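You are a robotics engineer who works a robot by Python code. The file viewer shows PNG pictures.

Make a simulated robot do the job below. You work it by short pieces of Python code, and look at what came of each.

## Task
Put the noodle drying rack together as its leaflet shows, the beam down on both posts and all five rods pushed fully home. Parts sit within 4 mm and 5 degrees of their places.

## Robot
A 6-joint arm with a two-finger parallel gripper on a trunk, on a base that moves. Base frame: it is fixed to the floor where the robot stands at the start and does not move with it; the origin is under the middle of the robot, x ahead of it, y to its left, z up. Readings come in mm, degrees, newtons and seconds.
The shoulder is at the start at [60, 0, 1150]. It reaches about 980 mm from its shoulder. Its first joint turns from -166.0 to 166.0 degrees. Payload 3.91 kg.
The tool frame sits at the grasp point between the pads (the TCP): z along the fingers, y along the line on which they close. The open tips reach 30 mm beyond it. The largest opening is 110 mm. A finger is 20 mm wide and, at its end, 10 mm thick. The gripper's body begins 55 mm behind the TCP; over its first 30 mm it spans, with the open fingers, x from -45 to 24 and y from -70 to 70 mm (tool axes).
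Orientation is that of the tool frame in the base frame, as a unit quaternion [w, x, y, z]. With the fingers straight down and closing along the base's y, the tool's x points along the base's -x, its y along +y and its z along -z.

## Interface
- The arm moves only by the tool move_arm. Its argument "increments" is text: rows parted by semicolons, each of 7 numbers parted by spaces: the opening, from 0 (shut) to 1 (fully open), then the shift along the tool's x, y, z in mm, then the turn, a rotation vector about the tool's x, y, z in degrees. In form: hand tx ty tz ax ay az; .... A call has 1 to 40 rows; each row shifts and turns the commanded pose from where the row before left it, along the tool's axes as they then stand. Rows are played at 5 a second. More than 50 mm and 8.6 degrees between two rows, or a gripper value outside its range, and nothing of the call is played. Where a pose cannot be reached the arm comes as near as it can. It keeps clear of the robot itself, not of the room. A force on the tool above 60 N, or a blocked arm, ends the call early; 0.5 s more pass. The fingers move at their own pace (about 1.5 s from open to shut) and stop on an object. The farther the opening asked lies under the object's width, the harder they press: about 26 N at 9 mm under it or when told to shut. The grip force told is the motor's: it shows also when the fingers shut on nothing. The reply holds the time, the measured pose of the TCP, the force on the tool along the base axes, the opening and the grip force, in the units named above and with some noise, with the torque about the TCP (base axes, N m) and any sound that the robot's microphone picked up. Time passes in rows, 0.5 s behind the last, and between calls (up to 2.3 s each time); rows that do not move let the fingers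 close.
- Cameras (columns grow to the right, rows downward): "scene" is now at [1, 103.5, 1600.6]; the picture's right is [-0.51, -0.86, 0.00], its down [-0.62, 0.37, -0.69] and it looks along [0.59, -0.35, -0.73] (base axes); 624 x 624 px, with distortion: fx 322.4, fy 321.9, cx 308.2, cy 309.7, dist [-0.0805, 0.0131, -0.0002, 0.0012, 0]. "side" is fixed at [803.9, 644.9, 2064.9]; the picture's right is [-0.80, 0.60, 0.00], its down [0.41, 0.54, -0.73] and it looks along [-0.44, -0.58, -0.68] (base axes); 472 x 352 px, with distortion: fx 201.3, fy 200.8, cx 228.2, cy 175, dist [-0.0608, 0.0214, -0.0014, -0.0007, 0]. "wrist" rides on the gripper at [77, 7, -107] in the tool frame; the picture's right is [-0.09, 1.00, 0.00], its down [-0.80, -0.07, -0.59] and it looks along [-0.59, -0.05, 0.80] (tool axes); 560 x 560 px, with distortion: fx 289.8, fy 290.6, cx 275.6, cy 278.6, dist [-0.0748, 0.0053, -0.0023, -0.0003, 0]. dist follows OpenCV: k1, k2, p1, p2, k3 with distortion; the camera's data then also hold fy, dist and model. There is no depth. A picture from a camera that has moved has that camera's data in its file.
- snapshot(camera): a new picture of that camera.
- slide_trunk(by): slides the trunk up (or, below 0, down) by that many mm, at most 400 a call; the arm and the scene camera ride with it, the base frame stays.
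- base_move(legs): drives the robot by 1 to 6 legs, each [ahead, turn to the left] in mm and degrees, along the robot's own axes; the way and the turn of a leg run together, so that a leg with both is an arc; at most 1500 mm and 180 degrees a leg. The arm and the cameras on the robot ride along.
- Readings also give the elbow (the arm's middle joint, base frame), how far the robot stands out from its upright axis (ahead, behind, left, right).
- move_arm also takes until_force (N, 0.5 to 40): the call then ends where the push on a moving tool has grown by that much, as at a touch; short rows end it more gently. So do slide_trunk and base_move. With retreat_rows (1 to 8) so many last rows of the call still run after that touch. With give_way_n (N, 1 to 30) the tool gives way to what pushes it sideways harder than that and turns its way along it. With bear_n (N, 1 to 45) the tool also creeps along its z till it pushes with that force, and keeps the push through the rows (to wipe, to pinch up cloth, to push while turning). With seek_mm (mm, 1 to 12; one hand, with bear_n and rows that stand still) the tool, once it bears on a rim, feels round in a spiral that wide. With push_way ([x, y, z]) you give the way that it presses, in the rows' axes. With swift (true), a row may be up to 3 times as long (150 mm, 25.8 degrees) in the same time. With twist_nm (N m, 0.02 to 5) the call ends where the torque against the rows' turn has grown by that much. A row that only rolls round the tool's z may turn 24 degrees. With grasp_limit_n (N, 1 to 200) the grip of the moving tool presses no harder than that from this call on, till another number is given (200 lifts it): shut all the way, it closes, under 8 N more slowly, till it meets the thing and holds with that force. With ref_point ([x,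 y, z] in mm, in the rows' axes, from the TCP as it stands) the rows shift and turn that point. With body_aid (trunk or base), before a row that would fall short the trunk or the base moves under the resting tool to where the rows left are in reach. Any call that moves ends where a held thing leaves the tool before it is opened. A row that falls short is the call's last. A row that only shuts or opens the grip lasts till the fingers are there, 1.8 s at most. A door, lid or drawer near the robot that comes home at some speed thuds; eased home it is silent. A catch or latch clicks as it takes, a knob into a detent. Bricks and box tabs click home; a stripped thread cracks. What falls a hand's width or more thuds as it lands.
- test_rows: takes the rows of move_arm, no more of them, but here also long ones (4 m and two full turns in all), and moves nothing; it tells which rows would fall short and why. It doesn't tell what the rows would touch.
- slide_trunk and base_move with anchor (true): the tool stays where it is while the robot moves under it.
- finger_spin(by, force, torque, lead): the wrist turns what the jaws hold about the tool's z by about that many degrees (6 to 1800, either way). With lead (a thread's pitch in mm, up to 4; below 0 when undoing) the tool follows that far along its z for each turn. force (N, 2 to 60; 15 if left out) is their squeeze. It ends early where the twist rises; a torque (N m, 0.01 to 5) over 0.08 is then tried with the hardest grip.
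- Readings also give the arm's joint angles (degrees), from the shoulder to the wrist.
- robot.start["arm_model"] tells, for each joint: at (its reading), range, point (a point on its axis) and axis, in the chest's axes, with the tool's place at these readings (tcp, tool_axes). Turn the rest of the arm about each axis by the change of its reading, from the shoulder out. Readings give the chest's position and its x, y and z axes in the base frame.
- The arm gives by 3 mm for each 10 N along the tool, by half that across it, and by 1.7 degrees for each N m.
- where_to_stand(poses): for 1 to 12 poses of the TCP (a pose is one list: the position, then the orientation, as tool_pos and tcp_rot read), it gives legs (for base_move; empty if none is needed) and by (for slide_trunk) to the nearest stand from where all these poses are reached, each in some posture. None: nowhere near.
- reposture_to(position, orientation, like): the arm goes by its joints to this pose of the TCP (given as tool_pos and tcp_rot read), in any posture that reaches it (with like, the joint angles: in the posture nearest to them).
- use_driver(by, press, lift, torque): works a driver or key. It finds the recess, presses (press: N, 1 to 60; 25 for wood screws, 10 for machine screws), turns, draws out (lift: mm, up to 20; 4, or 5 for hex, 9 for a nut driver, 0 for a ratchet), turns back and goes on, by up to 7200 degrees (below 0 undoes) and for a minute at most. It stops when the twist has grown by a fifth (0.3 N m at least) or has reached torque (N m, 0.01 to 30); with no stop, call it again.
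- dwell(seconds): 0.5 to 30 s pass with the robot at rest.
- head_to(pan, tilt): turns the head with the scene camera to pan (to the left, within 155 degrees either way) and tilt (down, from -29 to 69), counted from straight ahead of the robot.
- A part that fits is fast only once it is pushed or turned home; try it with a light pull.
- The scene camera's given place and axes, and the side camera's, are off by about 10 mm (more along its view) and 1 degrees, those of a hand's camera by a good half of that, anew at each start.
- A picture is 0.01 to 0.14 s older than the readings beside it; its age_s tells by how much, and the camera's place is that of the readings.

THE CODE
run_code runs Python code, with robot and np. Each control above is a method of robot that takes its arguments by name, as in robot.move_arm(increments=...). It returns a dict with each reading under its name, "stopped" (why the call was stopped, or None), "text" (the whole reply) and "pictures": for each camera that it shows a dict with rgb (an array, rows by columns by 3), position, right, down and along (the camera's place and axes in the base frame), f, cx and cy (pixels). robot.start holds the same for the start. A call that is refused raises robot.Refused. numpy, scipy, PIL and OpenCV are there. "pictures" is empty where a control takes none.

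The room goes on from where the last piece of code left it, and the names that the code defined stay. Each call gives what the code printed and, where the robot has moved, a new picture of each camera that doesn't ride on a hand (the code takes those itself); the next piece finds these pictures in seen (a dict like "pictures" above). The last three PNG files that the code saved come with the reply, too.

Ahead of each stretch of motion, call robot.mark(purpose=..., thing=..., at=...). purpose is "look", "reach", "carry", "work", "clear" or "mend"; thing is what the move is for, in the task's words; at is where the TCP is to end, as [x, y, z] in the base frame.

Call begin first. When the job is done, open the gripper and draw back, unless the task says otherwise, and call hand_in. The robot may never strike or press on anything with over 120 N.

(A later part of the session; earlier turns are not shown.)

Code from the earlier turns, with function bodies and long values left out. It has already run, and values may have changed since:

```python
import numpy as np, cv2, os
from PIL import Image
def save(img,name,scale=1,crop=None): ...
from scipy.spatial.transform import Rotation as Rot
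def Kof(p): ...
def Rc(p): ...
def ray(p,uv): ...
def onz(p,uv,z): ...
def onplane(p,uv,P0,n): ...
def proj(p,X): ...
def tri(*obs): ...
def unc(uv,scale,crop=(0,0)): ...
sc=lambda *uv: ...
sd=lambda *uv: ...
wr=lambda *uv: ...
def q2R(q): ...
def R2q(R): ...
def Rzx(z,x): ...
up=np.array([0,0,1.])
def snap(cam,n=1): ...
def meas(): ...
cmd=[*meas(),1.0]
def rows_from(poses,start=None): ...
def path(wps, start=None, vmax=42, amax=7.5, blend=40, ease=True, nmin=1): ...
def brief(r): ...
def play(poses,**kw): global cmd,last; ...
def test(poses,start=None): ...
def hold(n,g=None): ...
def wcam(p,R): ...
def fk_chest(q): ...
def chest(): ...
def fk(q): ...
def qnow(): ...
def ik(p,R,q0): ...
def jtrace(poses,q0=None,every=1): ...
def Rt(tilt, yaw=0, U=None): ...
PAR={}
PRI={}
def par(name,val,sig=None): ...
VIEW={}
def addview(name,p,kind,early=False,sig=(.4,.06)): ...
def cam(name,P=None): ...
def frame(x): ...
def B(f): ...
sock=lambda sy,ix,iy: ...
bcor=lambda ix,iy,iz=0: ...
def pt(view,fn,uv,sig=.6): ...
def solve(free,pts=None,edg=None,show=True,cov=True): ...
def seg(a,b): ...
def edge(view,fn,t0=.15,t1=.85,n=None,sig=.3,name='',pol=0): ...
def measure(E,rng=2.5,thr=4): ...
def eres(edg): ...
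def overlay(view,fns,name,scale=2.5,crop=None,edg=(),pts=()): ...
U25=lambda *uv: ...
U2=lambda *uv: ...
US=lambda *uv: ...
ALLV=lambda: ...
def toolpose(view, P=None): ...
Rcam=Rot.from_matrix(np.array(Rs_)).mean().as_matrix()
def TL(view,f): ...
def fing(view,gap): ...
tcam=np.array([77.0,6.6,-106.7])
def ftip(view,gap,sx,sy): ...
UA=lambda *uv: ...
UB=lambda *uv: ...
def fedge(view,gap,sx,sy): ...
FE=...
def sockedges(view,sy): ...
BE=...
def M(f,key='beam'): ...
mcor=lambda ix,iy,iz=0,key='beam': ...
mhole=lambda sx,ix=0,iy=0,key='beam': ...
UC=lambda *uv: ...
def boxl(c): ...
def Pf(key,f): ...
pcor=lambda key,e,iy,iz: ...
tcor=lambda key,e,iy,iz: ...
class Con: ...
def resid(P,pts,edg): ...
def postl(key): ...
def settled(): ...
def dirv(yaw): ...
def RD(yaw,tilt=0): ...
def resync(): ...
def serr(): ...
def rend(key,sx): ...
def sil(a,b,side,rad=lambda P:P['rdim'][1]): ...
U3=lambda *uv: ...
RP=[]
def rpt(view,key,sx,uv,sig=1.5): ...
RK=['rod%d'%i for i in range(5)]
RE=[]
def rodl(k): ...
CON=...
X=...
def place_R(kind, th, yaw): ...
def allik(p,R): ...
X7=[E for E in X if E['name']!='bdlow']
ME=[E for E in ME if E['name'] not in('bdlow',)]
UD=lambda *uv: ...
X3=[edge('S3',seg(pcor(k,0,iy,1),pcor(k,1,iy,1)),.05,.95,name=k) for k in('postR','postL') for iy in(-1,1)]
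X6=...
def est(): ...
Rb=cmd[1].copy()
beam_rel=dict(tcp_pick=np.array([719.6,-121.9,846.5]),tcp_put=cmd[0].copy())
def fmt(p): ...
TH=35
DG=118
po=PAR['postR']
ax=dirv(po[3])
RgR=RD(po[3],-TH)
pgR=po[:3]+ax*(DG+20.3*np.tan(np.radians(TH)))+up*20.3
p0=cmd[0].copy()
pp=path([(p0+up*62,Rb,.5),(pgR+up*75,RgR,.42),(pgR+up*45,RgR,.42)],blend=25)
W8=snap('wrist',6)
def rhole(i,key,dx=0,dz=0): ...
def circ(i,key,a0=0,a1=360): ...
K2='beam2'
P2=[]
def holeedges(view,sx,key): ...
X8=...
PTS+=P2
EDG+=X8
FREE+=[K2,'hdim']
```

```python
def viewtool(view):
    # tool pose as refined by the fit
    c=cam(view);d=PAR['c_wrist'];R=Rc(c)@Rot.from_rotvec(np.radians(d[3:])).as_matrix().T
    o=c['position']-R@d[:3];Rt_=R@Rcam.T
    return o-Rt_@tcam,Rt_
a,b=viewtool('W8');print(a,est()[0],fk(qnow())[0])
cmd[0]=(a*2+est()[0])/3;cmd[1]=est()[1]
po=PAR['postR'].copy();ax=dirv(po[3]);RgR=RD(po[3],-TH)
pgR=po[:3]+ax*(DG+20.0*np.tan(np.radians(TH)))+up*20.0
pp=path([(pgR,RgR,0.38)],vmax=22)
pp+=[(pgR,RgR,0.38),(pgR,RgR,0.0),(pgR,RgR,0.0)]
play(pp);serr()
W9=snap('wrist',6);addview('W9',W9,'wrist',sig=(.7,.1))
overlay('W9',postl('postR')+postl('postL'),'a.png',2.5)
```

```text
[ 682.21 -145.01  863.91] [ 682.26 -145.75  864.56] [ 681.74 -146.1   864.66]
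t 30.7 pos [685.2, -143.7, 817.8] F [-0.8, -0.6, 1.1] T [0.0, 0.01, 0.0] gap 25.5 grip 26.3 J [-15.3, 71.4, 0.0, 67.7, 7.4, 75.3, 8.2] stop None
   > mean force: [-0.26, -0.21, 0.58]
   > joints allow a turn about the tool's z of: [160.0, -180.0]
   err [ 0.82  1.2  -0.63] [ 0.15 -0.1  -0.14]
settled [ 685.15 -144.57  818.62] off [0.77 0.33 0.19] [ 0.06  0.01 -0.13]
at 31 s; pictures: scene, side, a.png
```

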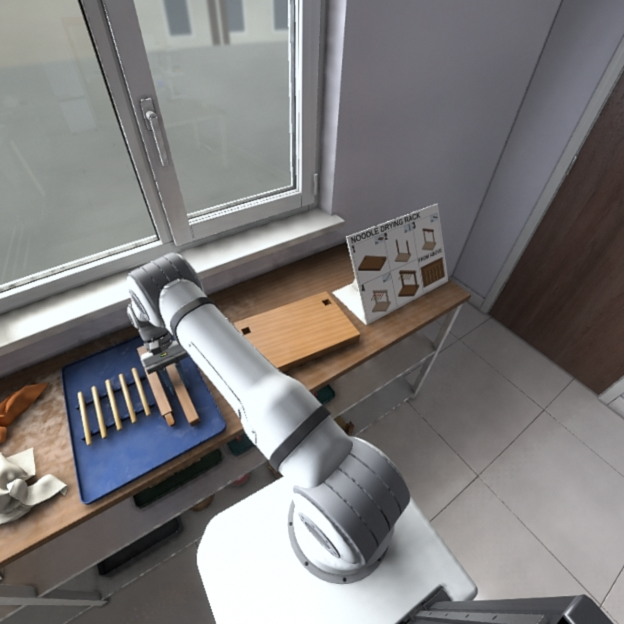

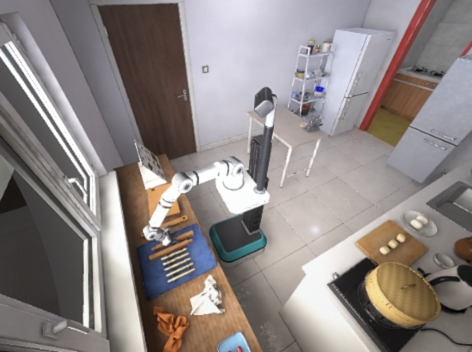

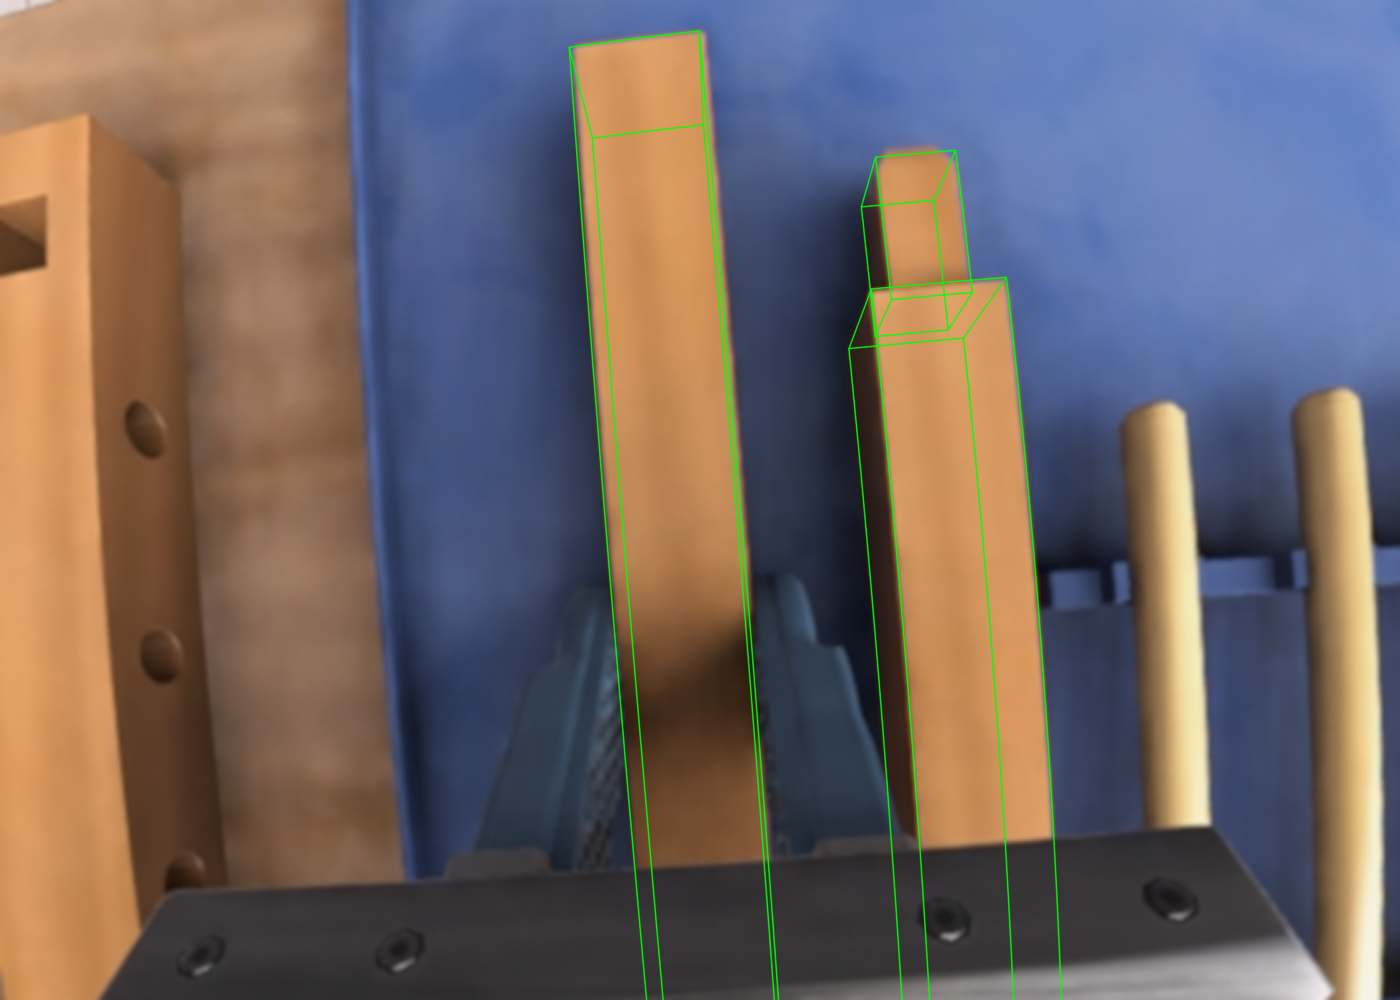

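```python
par('postR2',PAR['postR'].copy())
CON.append(lambda P:(P['postR2'][2]-P['postR'][2])/.1)
X9=[edge('W9',seg(pcor('postR2',0,-1,1),pcor('postR2',1,-1,1)),.02,.38,name='pR1'),edge('W9',seg(pcor('postR2',0,1,1),pcor('postR2',1,1,1)),.02,.38,name='pR2'),edge('W9',seg(pcor('postR2',0,1,1),pcor('postR2',0,-1,1)),name='pRe'),
 edge('W9',seg(pcor('postL',0,-1,1),pcor('postL',1,-1,1)),.66,.97,name='pL1'),edge('W9',seg(pcor('postL',0,1,1),pcor('postL',1,1,1)),.68,.97,name='pL2'),edge('W9',seg(pcor('postL',0,1,-1),pcor('postL',1,1,-1)),.8,.97,name='pL3'),
 edge('W9',seg(tcor('postL',0,-1,1),tcor('postL',1,-1,1)),.3,.75,name='t1'),edge('W9',seg(tcor('postL',0,1,1),tcor('postL',1,1,1)),.3,.75,name='t2'),edge('W9',seg(pcor('postL',1,1,1),pcor('postL',1,-1,1)),.83,.93,name='sh'),
 edge('W9',seg(mcor(-1,1,0,K2),mcor(1,1,0,K2)),.05,.5,name='bL'),edge('W9',seg(mcor(-1,1,0,K2),mcor(-1,-1,0,K2)),.1,.5,name='bend'),edge('W9',seg(mhole(-1,-1,1,K2),mhole(-1,1,1,K2)),.25,.75,name='h'),edge('W9',seg(mhole(-1,1,-1,K2),mhole(-1,1,1,K2)),.4,.85,name='h')]
for E in X9:measure(E,3,3)
pt('W9',rhole(-2,K2),U25(146,429));pt('W9',rhole(-1,K2),U25(161,657))
EDG+=X9;FREE+=['postR2']
solve(FREE+RK+['rdim']+ALLV(),PTS+RP,EDG,show=0);eres(X9)
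for k in('v_W9','c_wrist','postR','postR2','postL','pdim','board','beam2'):print(k,PAR[k])
pT,RT=viewtool('W9');o,Rp=frame(PAR['postR2'])
held=(RT.T@(o-pT),RT.T@Rp);print(held[0],held[1])
def jpath(p1,R1,p2,R2,q1,q2g,n,g,lift=0):
    q2,e=ik(p2,R2,q2g);q1,_=ik(p1,R1,q1);out=[]
    for i in range(1,n+1):
        f=i/n;p,R,_=fk(q1+(q2-q1)*f);out.append((p+up*lift*np.sin(np.pi*f),R,g))
    return out
byaw=PAR['board'][3];sR=sock(-1,0,0)(PAR);sL=sock(1,0,0)(PAR)
ub=dirv(byaw);vb=dirv(byaw+90)
# post frame when standing: x up; its z (the face that lay upward) looks to the left (+vb)
Rpost=np.array([up,np.cross(vb,up),vb]).T
def tool_for(o,Ro,h): 
    R=Ro@h[1].T;return o-R@h[0],R
pP,RP_=tool_for(sR+up*14,Rpost,held);print(pP,RP_,allik(pP,RP_))
p1=cmd[0]+up*70
jp=jpath(p1,cmd[1],pP+up*25,RP_,qnow(),np.array([18,58,83,-76,55,132.]),12,0,lift=25)
for p,R,g in jp:print(p,'foot',p+R@held[0],'top',p+R@(held[0]+held[1][:,0]*290),'cam',p+R@tcam)
```

```text
W9 pR1 20 -0.12 0.07 | W9 pR2 20 0.12 0.11 | W9 pRe 12 -0.00 0.05 | W9 pL1 20 0.01 0.10 | W9 pL2 20 -0.01 0.09 | W9 pL3 20 -0.12 0.13 | W9 t1 8 0.11 0.06 | W9 t2 8 -0.01 0.05 | W9 sh 3 -0.03 0.05 | W9 bL 11 -0.08 0.07 | W9 bend 7 0.01 0.08 | W9 h 4 0.07 0.11 | W9 h 3 0.06 0.04 | 
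v_W9 [ 0.22 -0.47  0.78  0.04  0.08 -0.02]
c_wrist [ 0.57 -4.01 -0.34 -0.38 -0.1   0.44]
postR [ 554.41 -123.76  798.37   -9.29]
postR2 [ 554.7  -122.36  798.39   -9.48]
postL [ 874.54 -118.53  798.37  171.22]
pdim [258.99  13.05  29.57   8.04]
board [ 667.76 -535.84  815.57  -15.68]
beam2 [ 693.5  -287.96  810.44   -9.66]
[96.75  0.15 91.6 ] [[-0.82 -0.    0.57]
 [-0.    1.    0.  ]
 [-0.57  0.   -0.82]]
[ 633.75 -656.92  961.38] [[ 0.15  0.96 -0.22]
 [ 0.55 -0.27 -0.79]
 [-0.82 -0.   -0.57]] [array([ 16.51,  56.05,  84.9 , 105.21, -55.68, -48.05]), array([ 16.53,  56.05,  84.89, -74.79,  55.68, 131.93])]
[ 686.75 -193.7   894.78] foot [ 560.14 -162.31  867.65] top [ 839.22 -239.14  885.34] cam [ 685.17 -163.28 1022.96]
[ 687.74 -242.29  902.7 ] foot [ 566.12 -202.88  865.18] top [ 834.34 -304.6   907.74] cam [ 686.49 -189.98 1023.61]
[ 687.38 -290.37  911.71] foot [ 572.32 -245.51  861.71] top [ 825.9  -365.73  934.82] cam [ 687.57 -218.55 1022.16]
[ 685.72 -337.61  921.32] foot [ 578.71 -290.32  857.58] top [ 814.01 -421.54  964.87] cam [ 688.38 -249.15 1018.92]
[ 682.81 -383.73  931.12] foot [ 585.25 -337.18  853.22] top [ 798.9  -471.46  996.15] cam [ 688.85 -281.76 1014.32]
[ 678.73 -428.47  940.73] foot [ 591.9  -385.75  849.15] top [ 780.81 -515.28 1027.01] cam [ 688.91 -316.16 1008.84]
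[ 673.55 -471.59  949.9 ] foot [ 598.57 -435.48  845.85] top [ 760.06 -553.16 1056.03] cam [ 688.48 -351.94 1002.99]
[ 667.34 -512.9   958.46] foot [ 605.17 -485.7   843.8 ] top [ 736.98 -585.57 1082.03] cam [ 687.46 -388.62  997.29]
[ 660.19 -552.2   966.33] foot [ 611.59 -535.62  843.38] top [ 711.92 -613.18 1104.19] cam [ 685.74 -425.57  992.2 ]
[ 652.17 -589.38  973.53] foot [ 617.72 -584.43  844.92] top [ 685.25 -636.81 1122.04] cam [ 683.23 -462.18  988.16]
[ 643.33 -624.31  980.16] foot [ 623.41 -631.34  848.61] top [ 657.32 -657.34 1135.44] cam [ 679.81 -497.82  985.54]
[ 633.75 -656.92  986.38] foot [ 628.51 -675.62  854.57] top [ 628.51 -675.62 1144.57] cam [ 675.36 -531.93  984.62]
at 31 s; pictures: none, as the robot has not moved
```

```python
cmd[0]=(pT+est()[0])/2
p1=cmd[0]+up*70
jp=jpath(p1,cmd[1],pP+up*25,RP_,qnow(),np.array([18,58,83,-76,55,132.]),12,0,lift=42)
pp=path([(cmd[0]+up*60,cmd[1],0)]+jp+[(pP,RP_,0)],blend=30,vmax=40,amax=7.2)
print(len(pp));jtrace(pp,every=4);test(pp)
robot.mark(purpose='carry',thing='first post',at=fmt(pP-up*42))
play(pp+[pp[-1]]);serr()
W10=snap('wrist',8);addview('W10',W10,'wrist',sig=(.7,.1))
def sockl(sy):
    c=[sock(sy,-1,-1),sock(sy,-1,1),sock(sy,1,1),sock(sy,1,-1)];return [seg(c[i],c[(i+1)%4]) for i in range(4)]
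def Hf(view,key,f):
    def loc(P):
        h=P[key];R=HB[key][1]@Rot.from_rotvec(np.radians(h[3:])).as_matrix()
        return HB[key][0]+HB[key][1]@h[:3]+R@np.array(f(P),float)
    return TL(view,loc)
HB={'heldR':held};par('heldR',np.zeros(6),[.3,.2,.4,.3,.5,.3])
hp=lambda view,key,e,iy,iz:Hf(view,key,lambda P:(P['pdim'][0]*e,iy*P['pdim'][1],iz*P['pdim'][1]))
def heldl(view,key): return boxl(lambda ix,iy,iz:hp(view,key,(ix+1)/2,iy,1-2*iz))
overlay('W10',sockl(-1)+boxl(bcor)+heldl('W10','heldR'),'a.png',2.5)
save(W10['rgb'],'b.png',8,(170,0,340,120))
```

```text
22
0 [ 684.94 -144.11  831.77] [-15.38  70.04  68.46   7.29  75.97   8.41] e0.0 dq1
4 [ 687.82 -217.47  904.84] [-11.38  60.83  74.    -2.86  77.11  23.84] e0.0 dq6
8 [ 686.26 -333.81  934.83] [ -4.93  56.81  77.15 -18.93  73.93  47.44] e0.0 dq6
12 [ 676.45 -450.62  962.  ] [  1.95  54.07  80.04 -35.83  69.15  72.33] e0.0 dq6
16 [ 657.83 -563.92  979.4 ] [  9.4   53.04  82.96 -54.48  62.46 100.56] e0.0 dq8
20 [ 633.78 -656.81  974.97] [ 16.52  54.63  85.24 -74.06  55.97 130.65] e0.0 dq5
21 [ 633.75 -656.92  961.38] [ 16.53  56.05  84.89 -74.79  55.68 131.93] e0.0 dq1
every row is in reach
t 35.6 pos [634.4, -656.9, 959.1] F [-0.3, 0.0, -0.7] T [0.03, 0.01, -0.03] gap 25.5 grip 25.7 J [16.6, 56.1, 0.0, 85.1, -75.1, 55.3, 132.0] stop None
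   > joints allow a turn about the tool's z of: [40.0, -300.0]
   err [ 0.65  0.02 -2.28] [0.17 0.06 0.53]
settled [ 635.69 -657.06  957.91] off [ 1.94 -0.14 -3.47] [0.12 0.03 0.23]
at 36 s; pictures: scene, side, a.png, b.png
```

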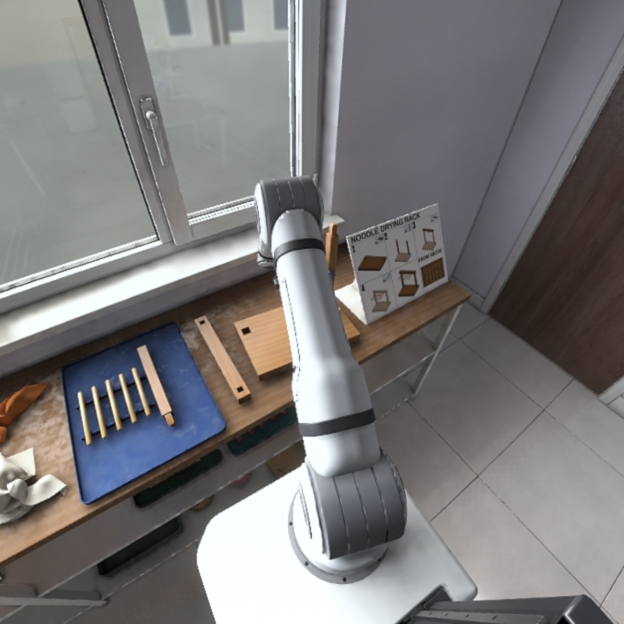

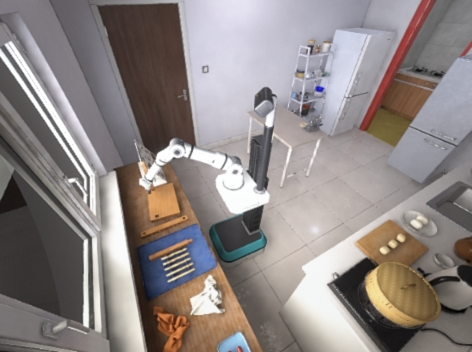

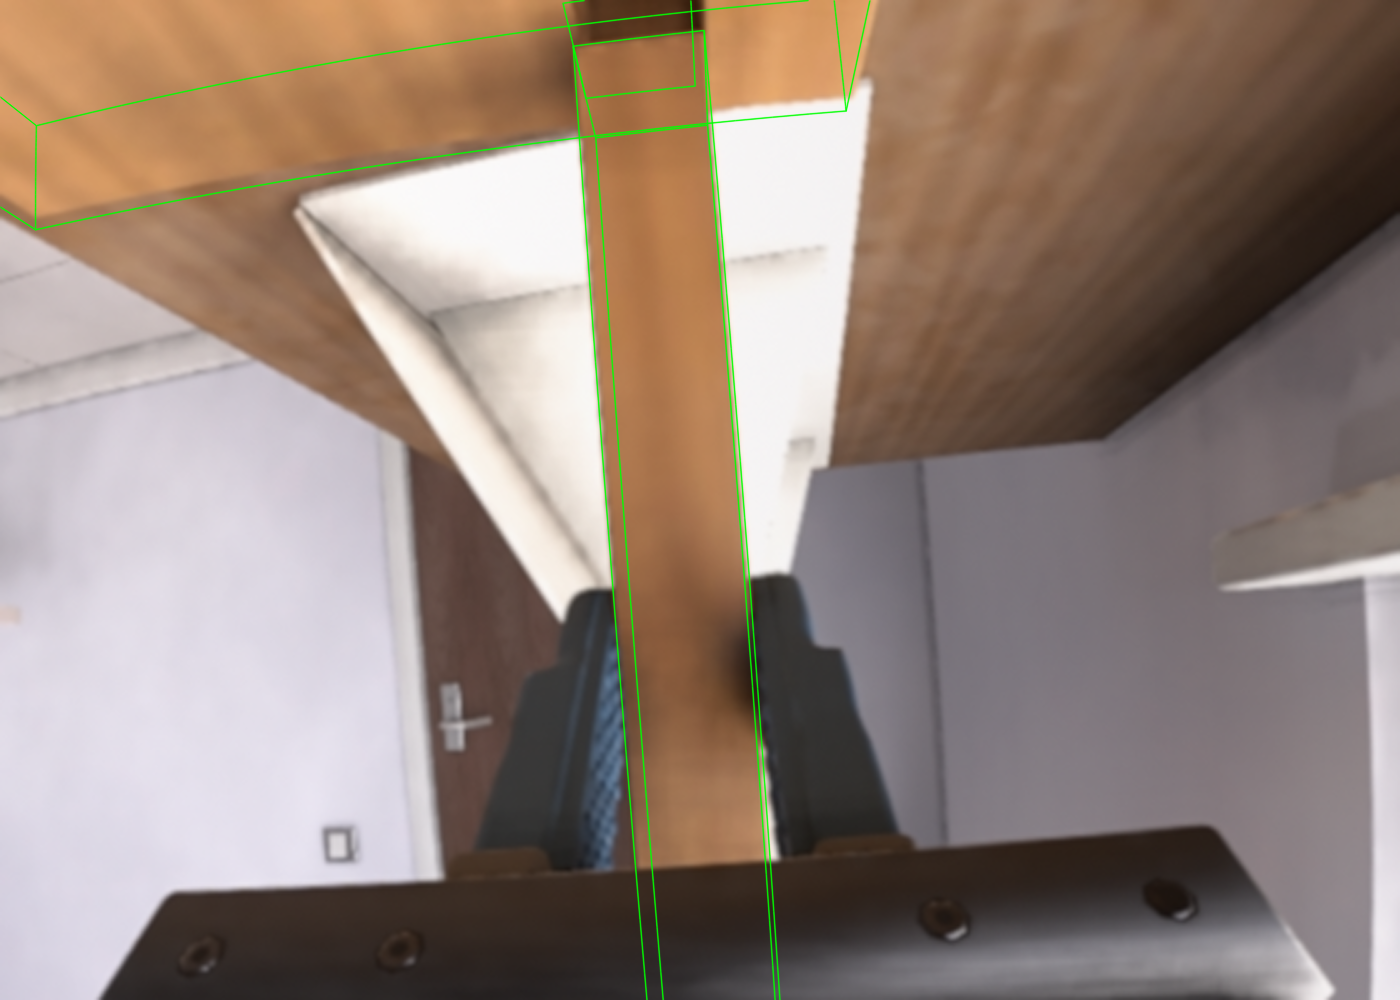

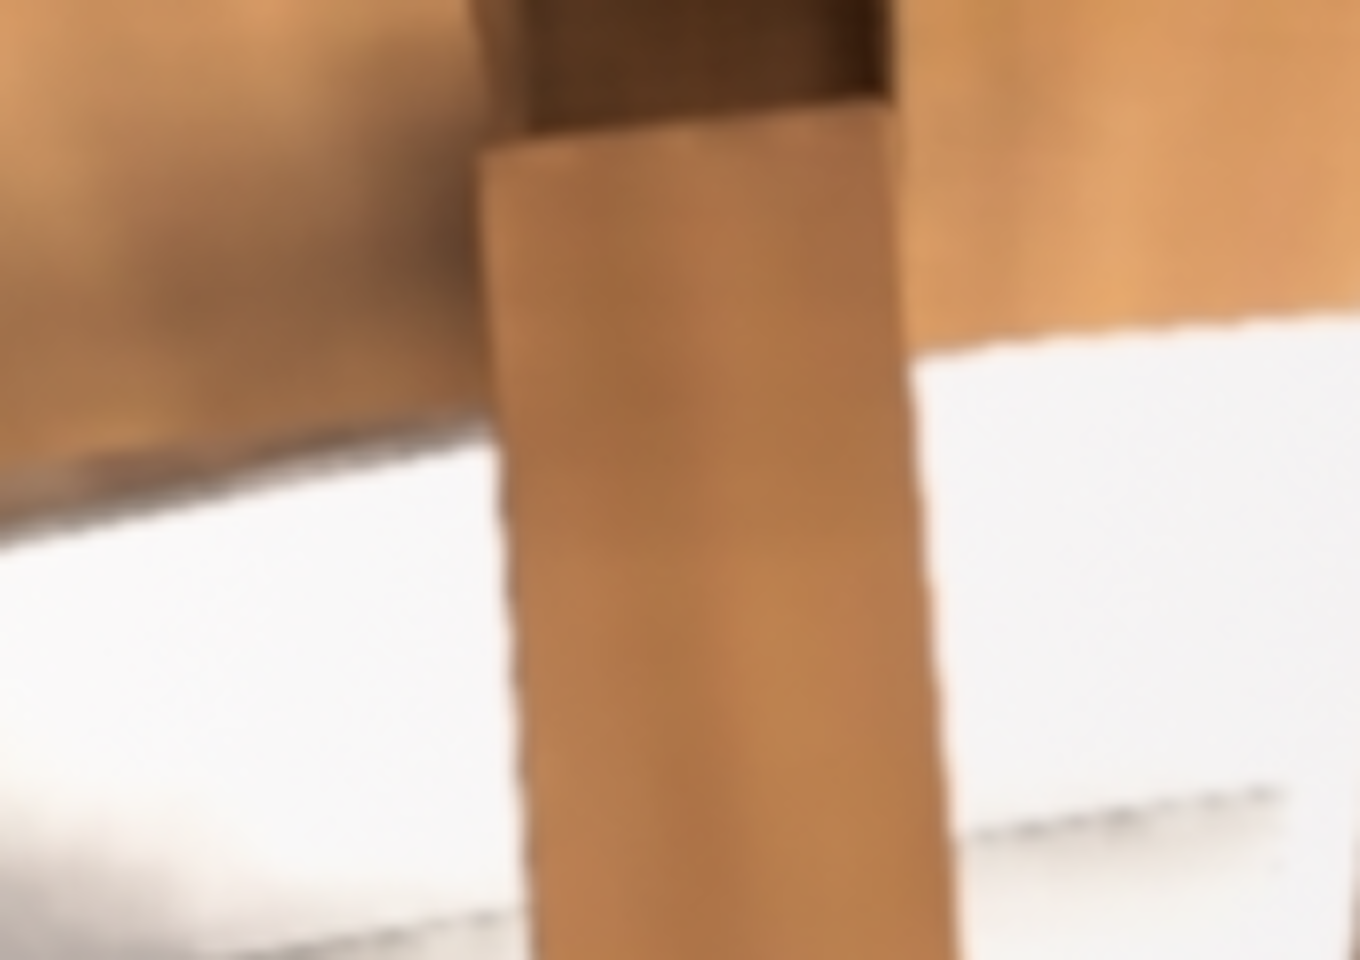

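```python
P10=[('W10',bcor(1,-1),np.array(U25(861,97)),2.),('W10',bcor(-1,-1),np.array(U25(36,222)),2.)]
old=PAR['v_W10'].copy()
PRI['v_W10']=(np.zeros(6),np.array([3.]*3+[.3]*3))
solve(['v_W10'],P10,[],show=2)
X10=[edge('W10',seg(bcor(-1,-1),bcor(1,-1)),.03,.35,name='R1'),edge('W10',seg(bcor(-1,-1),bcor(1,-1)),.85,.97,name='R2'),edge('W10',seg(bcor(1,-1),bcor(1,1)),.01,.09,name='far'),edge('W10',seg(bcor(-1,-1),bcor(-1,1)),.005,.035,name='near'),
 edge('W10',seg(sock(-1,1,1),sock(-1,1,-1)),.08,.25,name='sf',n=3),edge('W10',seg(sock(-1,-1,1),sock(-1,-1,-1)),.05,.25,name='sn',n=3)]
H10=[edge('W10',seg(hp('W10','heldR',0,iy,1),hp('W10','heldR',1,iy,1)),.1,.4,name='h') for iy in(-1,1)]+[edge('W10',seg(hp('W10','heldR',0,-1,1),hp('W10','heldR',0,1,1)),name='he')]
for E in X10+H10:measure(E,2.5,3)
eres(X10+H10)
overlay('W10',sockl(-1)+boxl(bcor)[:0],'a.png',4,(0,0,380,130),edg=X10+H10)
```

```text
rms 0.35
v_W10 [-2.45  0.56  2.62 -0.07 -0.1   0.02] +- [1.58 1.58 1.65 0.29 0.27 0.26]
W10 R1 20 1.35 0.11 | W10 R2 14 0.94 0.19 | W10 far 9 1.72 0.18 | W10 near 3 -1.00 0.00 | W10 sf none
W10 sn 1 -2.00 0.00 | W10 h 20 0.10 0.14 | W10 h 20 -0.77 0.10 | W10 he 12 -0.10 0.09 |
at 36 s; pictures: a.png
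```

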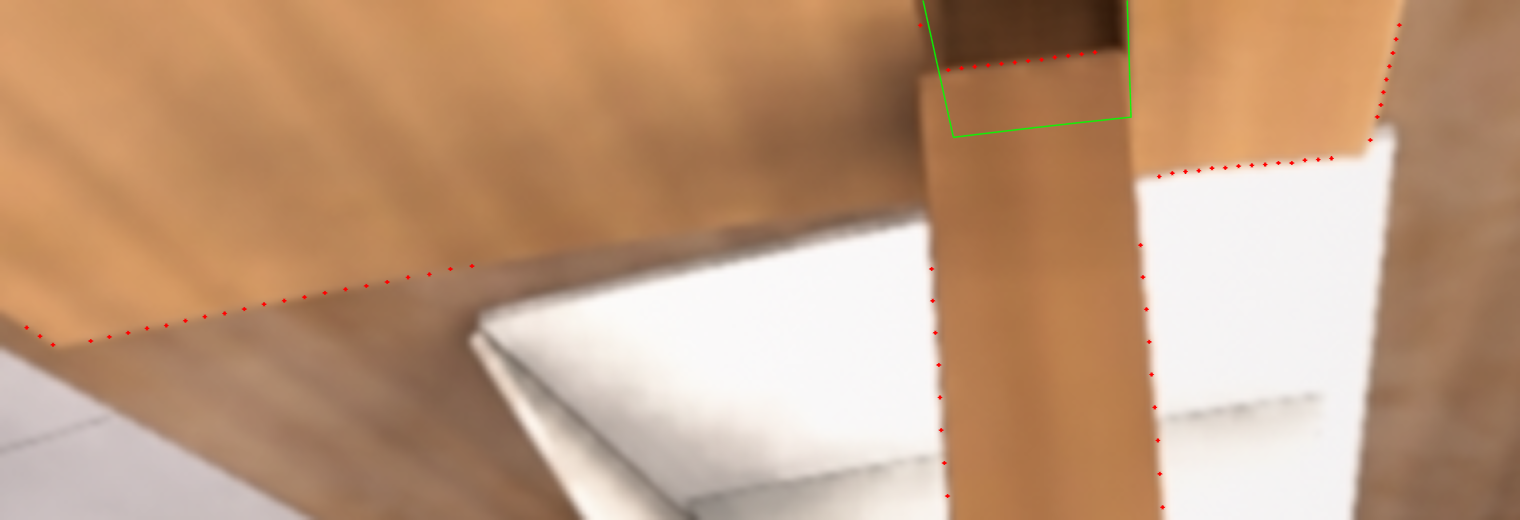

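```python
solve(['v_W10'],[],X10[:4],show=2)
for E in X10:measure(E,2.5,3)
solve(['v_W10'],[],X10,show=2);eres(X10)
def footerr(view,key,sy):
    X=Hf(view,key,lambda P:(0,0,0))(PAR);Xt=Hf(view,key,lambda P:(100,0,0))(PAR);Xz=Hf(view,key,lambda P:(0,0,100))(PAR)
    o,R=frame(PAR['board']);e=R.T@(X-sock(sy,0,0)(PAR));t=R.T@(Xt-X);z=R.T@(Xz-X)
    print('foot-socket (board axes)',e,'lean deg',np.degrees(t[:2]/100),'twist',(np.degrees(np.arctan2(z[1],z[0]))+45)%90-45)
    return X,np.array([Xt-X,np.cross(Xz-X,Xt-X)/100,Xz-X]).T/100
footerr('W10','heldR',-1)
PRI['v_W10']=(np.zeros(6),np.array([.7]*3+[.1]*3))
EDG+=X10
solve(FREE+RK+['rdim']+ALLV(),PTS+RP,EDG,show=2);eres(X10)
pT9,RT9=viewtool('W9');o,Rp=frame(PAR['postR2']);HB['heldR']=held=(RT9.T@(o-pT9),RT9.T@Rp);print(held[0])
eres(H10)
footerr('W10','heldR',-1);
```

```text
rms 0.28
v_W10 [-1.98  1.64  1.8  -0.12  0.01 -0.02] +- [1.16 1.   0.91 0.29 0.21 0.18]
rms 0.35
v_W10 [-0.24  0.71  2.34 -0.2  -0.28 -0.27] +- [0.72 0.93 0.93 0.31 0.14 0.11]
W10 R1 20 -0.01 0.12 | W10 R2 14 0.01 0.21 | W10 far 10 -0.05 0.24 | W10 near 3 -0.04 0.04 | W10 sf none
W10 sn 1 -0.25 0.00 | 
foot-socket (board axes) [ 0.04 -2.01 11.71] lean deg [0.34 0.06] twist -0.06827084477885137
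rms 0.56
board [ 668.67 -535.88  814.5   -15.57] +- [0.43 0.47 0.63 0.08]
bdim [145.17  12.88 170.69  50.27 170.49  30.97] +- [0.21 0.05 0.34 0.19 0.24 1.16]
c_wrist [ 0.47 -4.29  0.84 -0.41 -0.08  0.35] +- [0.21 0.33 0.54 0.07 0.07 0.06]
c_scene [-1.72 11.83  8.28  0.84  0.51 -1.02] +- [2.64 3.88 2.02 0.21 0.15 0.13]
c_side [-0.44 -0.64  2.53  0.09 -0.42 -0.23] +- [8.72 8.75 9.08 0.33 0.31 0.42]
odo [-0.22  0.31 -0.04] +- [1.6  1.78 0.15]
fing [ 9.9  30.    1.24] +- [0.09 0.47 0.21]
beam [ 721.9  -121.79  840.19   -9.4 ] +- [0.88 0.38 0.71 0.09]
mdim [170.06  19.08  29.85   8.21] +- [0.26 0.06 0.31 0.06]
postR [ 554.54 -124.07  797.27   -9.19] +- [0.55 0.4  0.7  0.08]
postL [ 874.71 -118.31  797.27  171.32] +- [0.87 0.47 0.7  0.09]
pdim [259.1   13.05  29.57   8.03] +- [0.82 0.04 0.36 0.05]
beam2 [ 693.86 -288.    809.29   -9.59] +- [0.53 0.38 0.7  0.11]
hdim [52.13 14.75  6.2 ] +- [0.18 0.29 1.  ]
postR2 [ 554.83 -122.67  797.28   -9.4 ] +- [0.57 0.42 0.71 0.15]
rod0 [731.56 -54.39 804.32  -9.18] +- [0.92 0.55 1.09 0.22]
rod1 [736.93 -17.34 804.33  -9.47] +- [0.94 0.67 1.09 0.2 ]
rod2 [743.12  19.58 804.32  -9.29] +- [1.01 0.82 1.1  0.22]
rod3 [748.51  58.25 804.31 -10.41] +- [1.45 1.02 1.1  0.39]
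rod4 [756.14  95.62 804.32  -9.85] +- [1.68 1.39 1.1  0.77]
rdim [82.74  5.72] +- [0.51 0.06]
v_W0 [ 0.11  0.33 -0.28 -0.06 -0.    0.01] +- [0.68 0.71 0.72 0.1  0.09 0.1 ]
v_S0 [ 0.04  0.04  0.01 -0.01  0.02 -0.01] +- [0.4  0.4  0.4  0.05 0.05 0.06]
v_W1 [ 0.07  0.54  0.29 -0.02 -0.01  0.03] +- [0.61 0.66 0.66 0.07 0.07 0.08]
v_W2 [-0.14 -0.19 -0.26  0.02  0.01  0.  ] +- [0.64 0.65 0.68 0.08 0.08 0.09]
v_W3 [ 0.27 -0.46  0.26  0.02  0.05 -0.01] +- [0.53 0.48 0.52 0.08 0.08 0.06]
v_W4 [ 0.2   1.61 -0.36 -0.07 -0.07 -0.09] +- [0.41 0.54 0.38 0.09 0.07 0.07]
v_S2 [-0.02 -0.   -0.02  0.01 -0.01 -0.01] +- [0.39 0.39 0.4  0.05 0.04 0.06]
v_D1 [-0. -0.  0.  0. -0. -0.] +- [0.01 0.01 0.01 0.   0.   0.  ]
v_W5 [ 0.01 -0.31 -0.24  0.04 -0.05  0.  ] +- [0.4  0.53 0.43 0.09 0.07 0.07]
v_W6 [-0.61  0.1  -0.04 -0.01  0.02 -0.08] +- [0.43 0.61 0.51 0.1  0.09 0.1 ]
v_W7 [ 0.12 -0.25 -0.21 -0.01  0.08  0.  ] +- [0.38 0.44 0.4  0.08 0.08 0.08]
v_S3 [-0.03 -0.02  0.02  0.01 -0.01  0.01] +- [0.39 0.39 0.4  0.05 0.04 0.06]
v_W8 [0.18 0.22 0.68 0.02 0.01 0.07] +- [0.37 0.47 0.37 0.08 0.07 0.06]
v_W9 [ 0.26 -0.24  0.76  0.04  0.07 -0.02] +- [0.4  0.46 0.39 0.08 0.08 0.07]
v_W10 [-0.07  0.55  0.53 -0.08 -0.03 -0.05] +- [0.56 0.55 0.65 0.11 0.08 0.08]
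W10 R1 20 -0.01 0.12 | W10 R2 14 0.03 0.21 | W10 far 10 -0.07 0.22 | W10 near 3 -0.05 0.04 | W10 sf none
W10 sn 1 -0.34 0.00 | 
[96.16 -0.11 92.55]
W10 h 20 0.12 0.14 | W10 h 20 -0.76 0.10 | W10 he 12 -0.10 0.09 | 
foot-socket (board axes) [ 0.06 -1.37 12.25] lean deg [ 0.2  -0.04] twist 0.09160969032620869
at 36 s; pictures: none, as the robot has not moved
```

```python
def post_goal(view,key,sy,h,d=(0,0)):
    # commanded pose that puts the held post upright with its foot h above the socket
    X,Rp=footerr(view,key,sy);U_,_,Vt=np.linalg.svd(Rp);Rp=U_@Vt
    o,Rb_=frame(PAR['board']);zt=Rb_[:,1]*np.sign(Rp[:,2]@Rb_[:,1]);Rg=np.array([up,np.cross(zt,up),zt]).T
    dR=Rg@Rp.T;Xg=sock(sy,0,0)(PAR)+up*h+Rb_[:,0]*d[0]+Rb_[:,1]*d[1]
    return Xg+dR@(cmd[0]-pv(view)[0])*0+dR@(pv(view)[0]-X)+(cmd[0]-pv(view)[0]),dR@cmd[1]
pv=viewtool
pG,RG=post_goal('W10','heldR',-1,0);print(pG,cmd[0])
robot.mark(purpose='carry',thing='first post',at=fmt(pG-up*28))
play([(pG+up*h,RG,0) for h in(8,4.5,2.5,1.2,0,-1.2,-2.4,-3.6,-5,-7)],until_force=3)
serr();print(pG)
W11=snap('wrist',8);addview('W11',W11,'wrist',sig=(.7,.1))
save(W11['rgb'],'b.png',8,(170,0,370,120))
```

```text
foot-socket (board axes) [ 0.06 -1.37 12.25] lean deg [ 0.2  -0.04] twist 0.09160969032620869
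[ 633.68 -655.38  949.12] [ 633.75 -656.92  961.38]
t 38.1 pos [635.7, -655.9, 940.5] F [-1.5, -0.5, -0.6] T [-0.06, 0.17, 0.01] gap 25.5 grip 25.7 J [16.3, 58.3, 0.0, 84.3, -75.8, 55.5, 134.0] stop None
   > joints allow a turn about the tool's z of: [30.0, -300.0]
   err [ 2.02 -0.52 -1.62] [ 0.02  0.11 -0.03]
settled [ 635.41 -655.43  939.32] off [ 1.73 -0.05 -2.8 ] [-0.06  0.07 -0.13]
[ 633.68 -655.38  949.12]
at 38 s; pictures: scene, side, b.png
```

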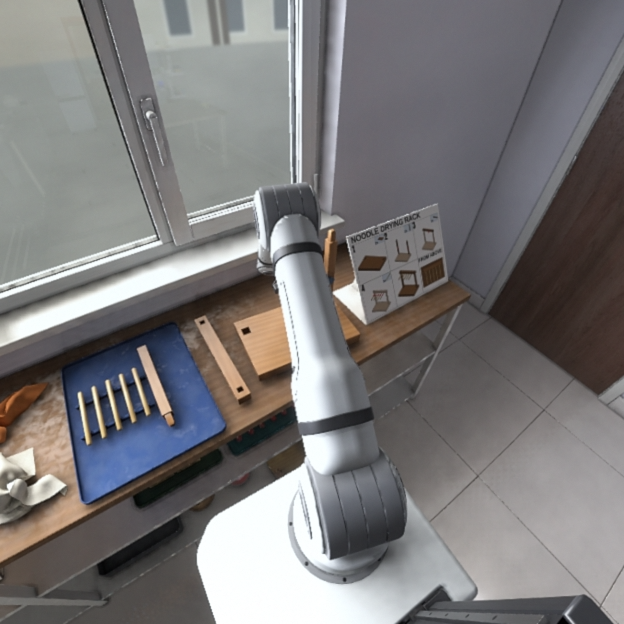

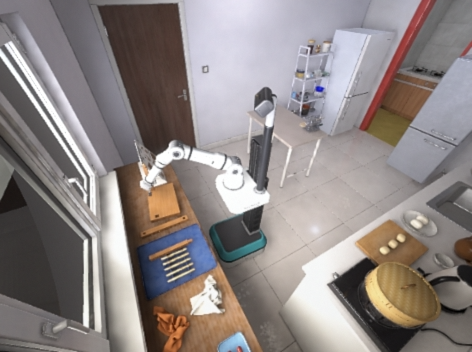

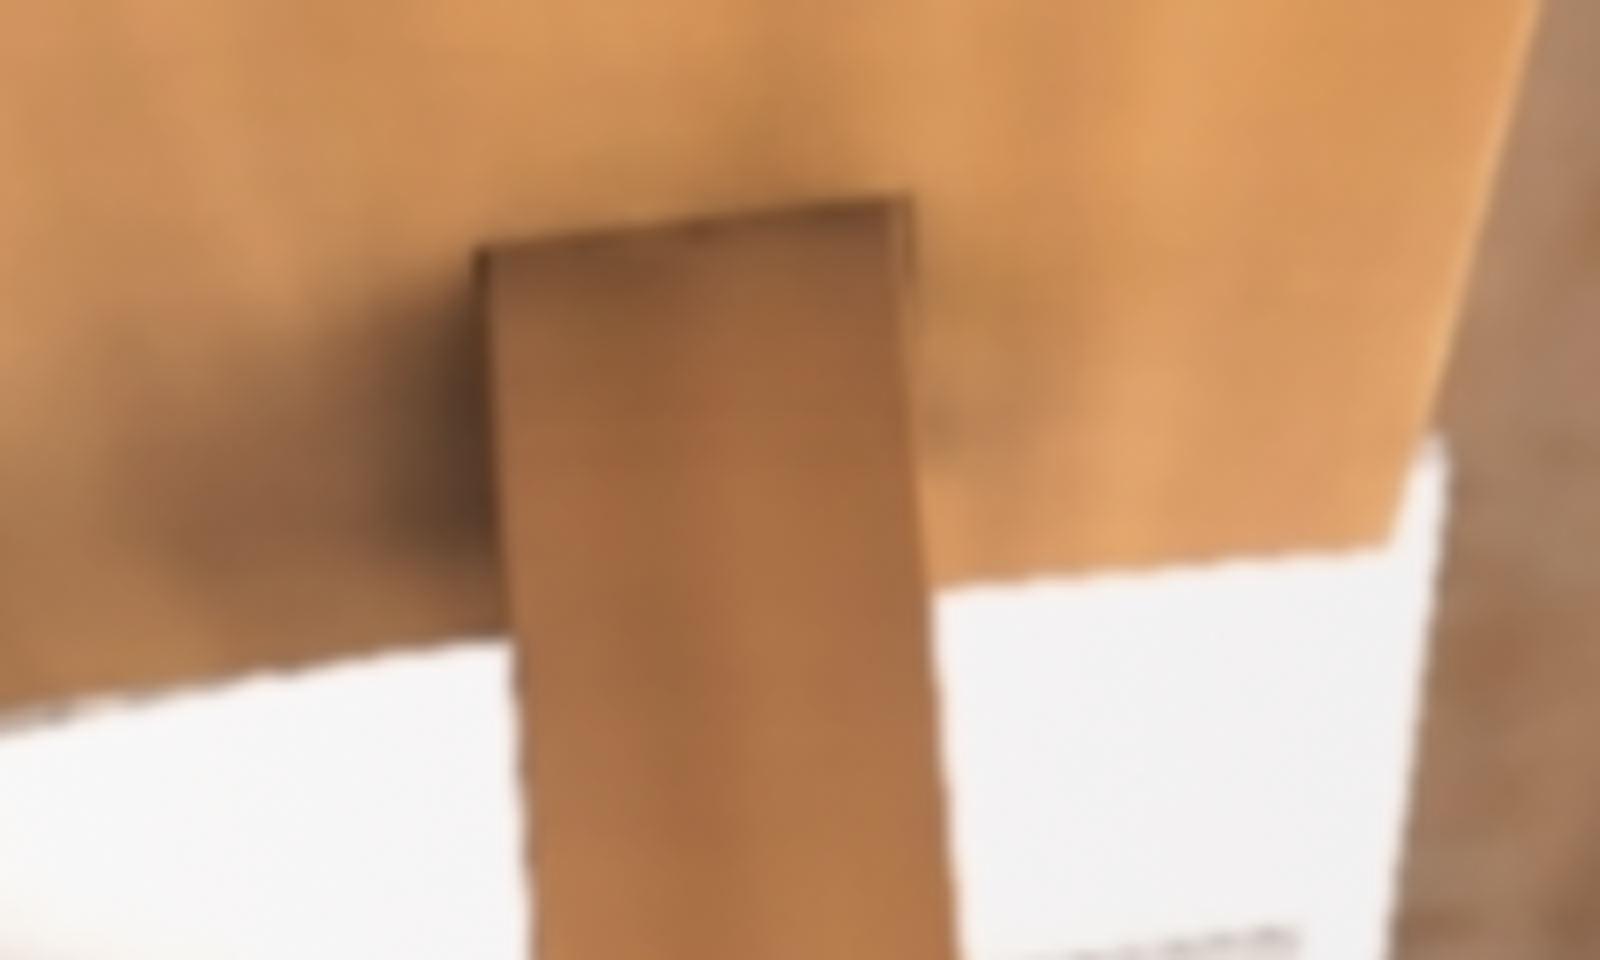

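```python
pG2=pG-ub*.6-vb*.2
robot.mark(purpose='work',thing='first post',at=fmt(pG-up*28))
play([(pG2-up*h,RG,0) for h in(9,12,15,18,20,22,24,26,28,30,32,34,36,38,40)],until_force=18)
serr();print(pG, pG[2]-2.5-est()[0][2])
W12=snap('wrist',8);addview('W12',W12,'wrist',sig=(.7,.1))
overlay('W12',sockl(-1)+heldl('W12','heldR'),'a.png',2.5)
```

```text
t 41.3 pos [634.4, -656.1, 923.7] F [0.5, 0.6, 3.9] T [-0.02, 0.06, -0.01] gap 25.5 grip 25.6 J [16.5, 60.0, 0.0, 83.7, -76.7, 54.9, 135.6] stop stopped in row 13: the force on the tool changed by as much as was asked; the commanded pose now lies on the row's line, as far along as the tool got
   > joints allow a turn about the tool's z of: [30.0, -300.0]
   > stopped in row 13: the force on the tool changed by as much as was asked; the commanded pose now lies on the row's line, as far along as the tool got
settled [ 634.93 -655.04  922.15] off [ 0.53  1.06 -1.55] [-0.04  0.03 -0.2 ]
[ 633.68 -655.38  949.12] 23.69235408453335
at 41 s; pictures: scene, side, a.png
```

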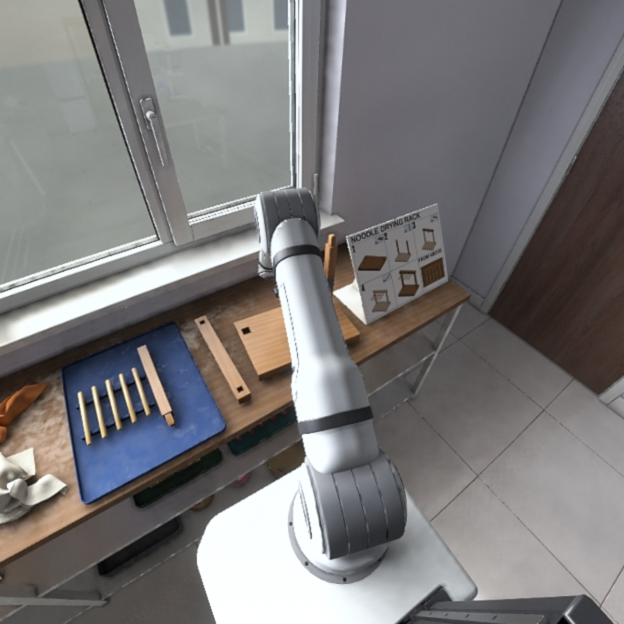

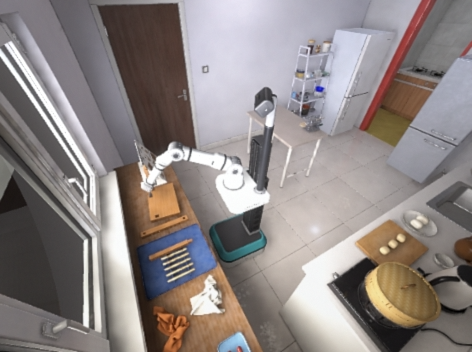

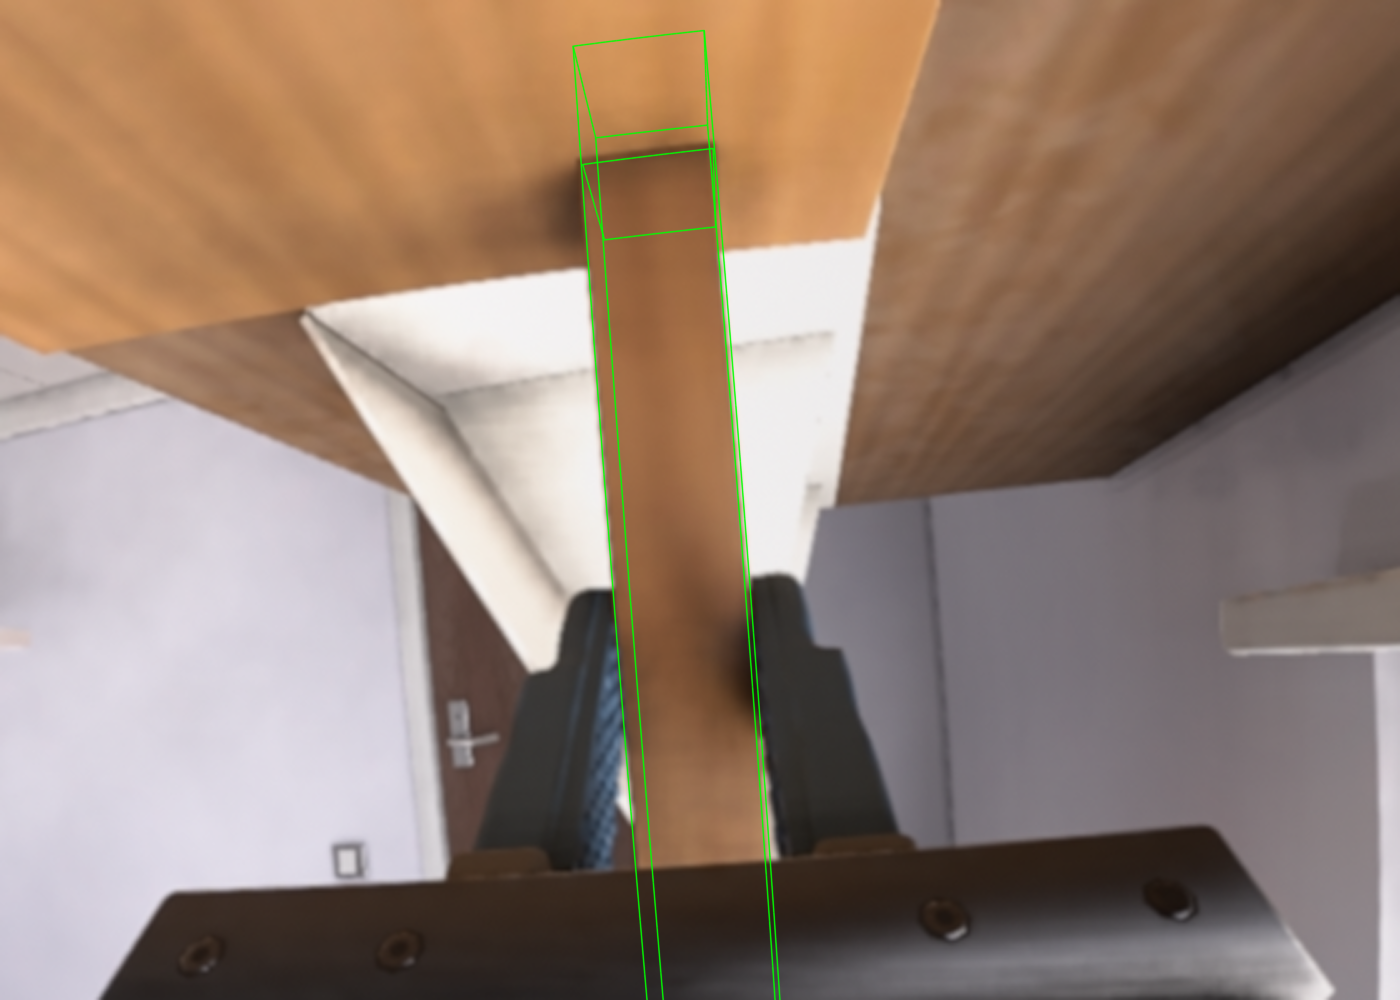

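```python
def sockd(sy,ix,iy,d):return lambda P:sock(sy,ix,iy)(P)-up*d
def floorl(sy,d):
    c=[sockd(sy,-1,-1,d),sockd(sy,-1,1,d),sockd(sy,1,1,d),sockd(sy,1,-1,d)];return [seg(c[i],c[(i+1)%4]) for i in range(4)]
ims=[]
for vw,sy,cr in [('W4',1,(102,215,152,255)),('W3',-1,(97,177,147,217)),('W3',1,(397,175,447,215))]:
    o=VIEW[vw]['p']['rgb'];VIEW[vw]['p']['rgb']=np.clip((o/255.)**.55*300,0,255).astype(np.uint8)
    overlay(vw,[],'t.png',11,cr,pts=[sockd(sy,1,iy,d)(PAR) for d in(0,10,20,24,30) for iy in(-1,1)]);VIEW[vw]['p']['rgb']=o
    ims.append(np.array(Image.open('t.png')))
os.remove('t.png')
Image.fromarray(np.hstack(ims)).save('a.png')
```

```text
at 41 s; pictures: a.png
```

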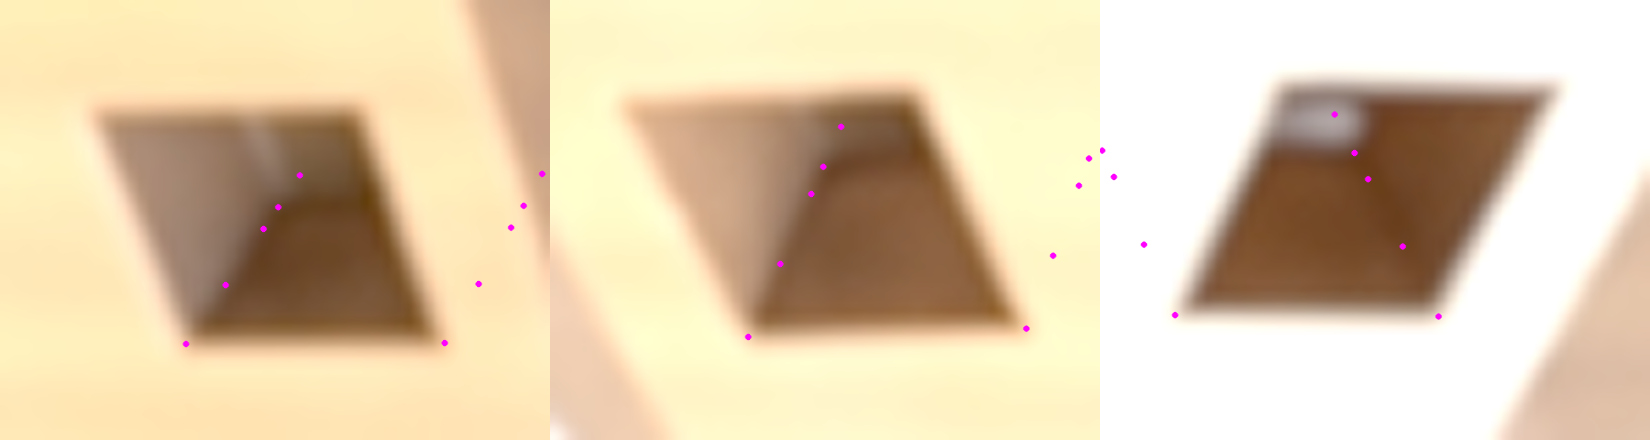

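```python
cmd[0],cmd[1]=est();pS=cmd[0].copy();RS=cmd[1].copy()
play([(pS+up*h,RS,0) for h in(.8,1.6,2.4,2.4,2.4,2.4)])
serr();print(pS)
W13=snap('wrist',8);addview('W13',W13,'wrist',sig=(.7,.1))
a=W12['rgb'][40:130,200:360];b=W13['rgb'][40:130,200:360]
save(np.vstack([a,b]),'a.png',6)
```

```text
t 42.7 pos [634.4, -656.3, 924.0] F [-0.6, 1.0, -0.2] T [-0.03, -0.01, 0.02] gap 25.5 grip 26.3 J [16.5, 60.0, 0.0, 83.7, -76.5, 54.9, 135.5] stop None
   > mean force: [-0.1, -0.5, -1.38]
   > joints allow a turn about the tool's z of: [30.0, -300.0]
   err [-0.27 -0.73 -1.32] [-0.1   0.22 -0.03]
settled [ 634.46 -655.05  922.29] off [-0.21  0.52 -3.04] [ 0.02  0.05 -0.09]
[ 634.67 -655.57  922.92]
at 43 s; pictures: scene, side, a.png
```

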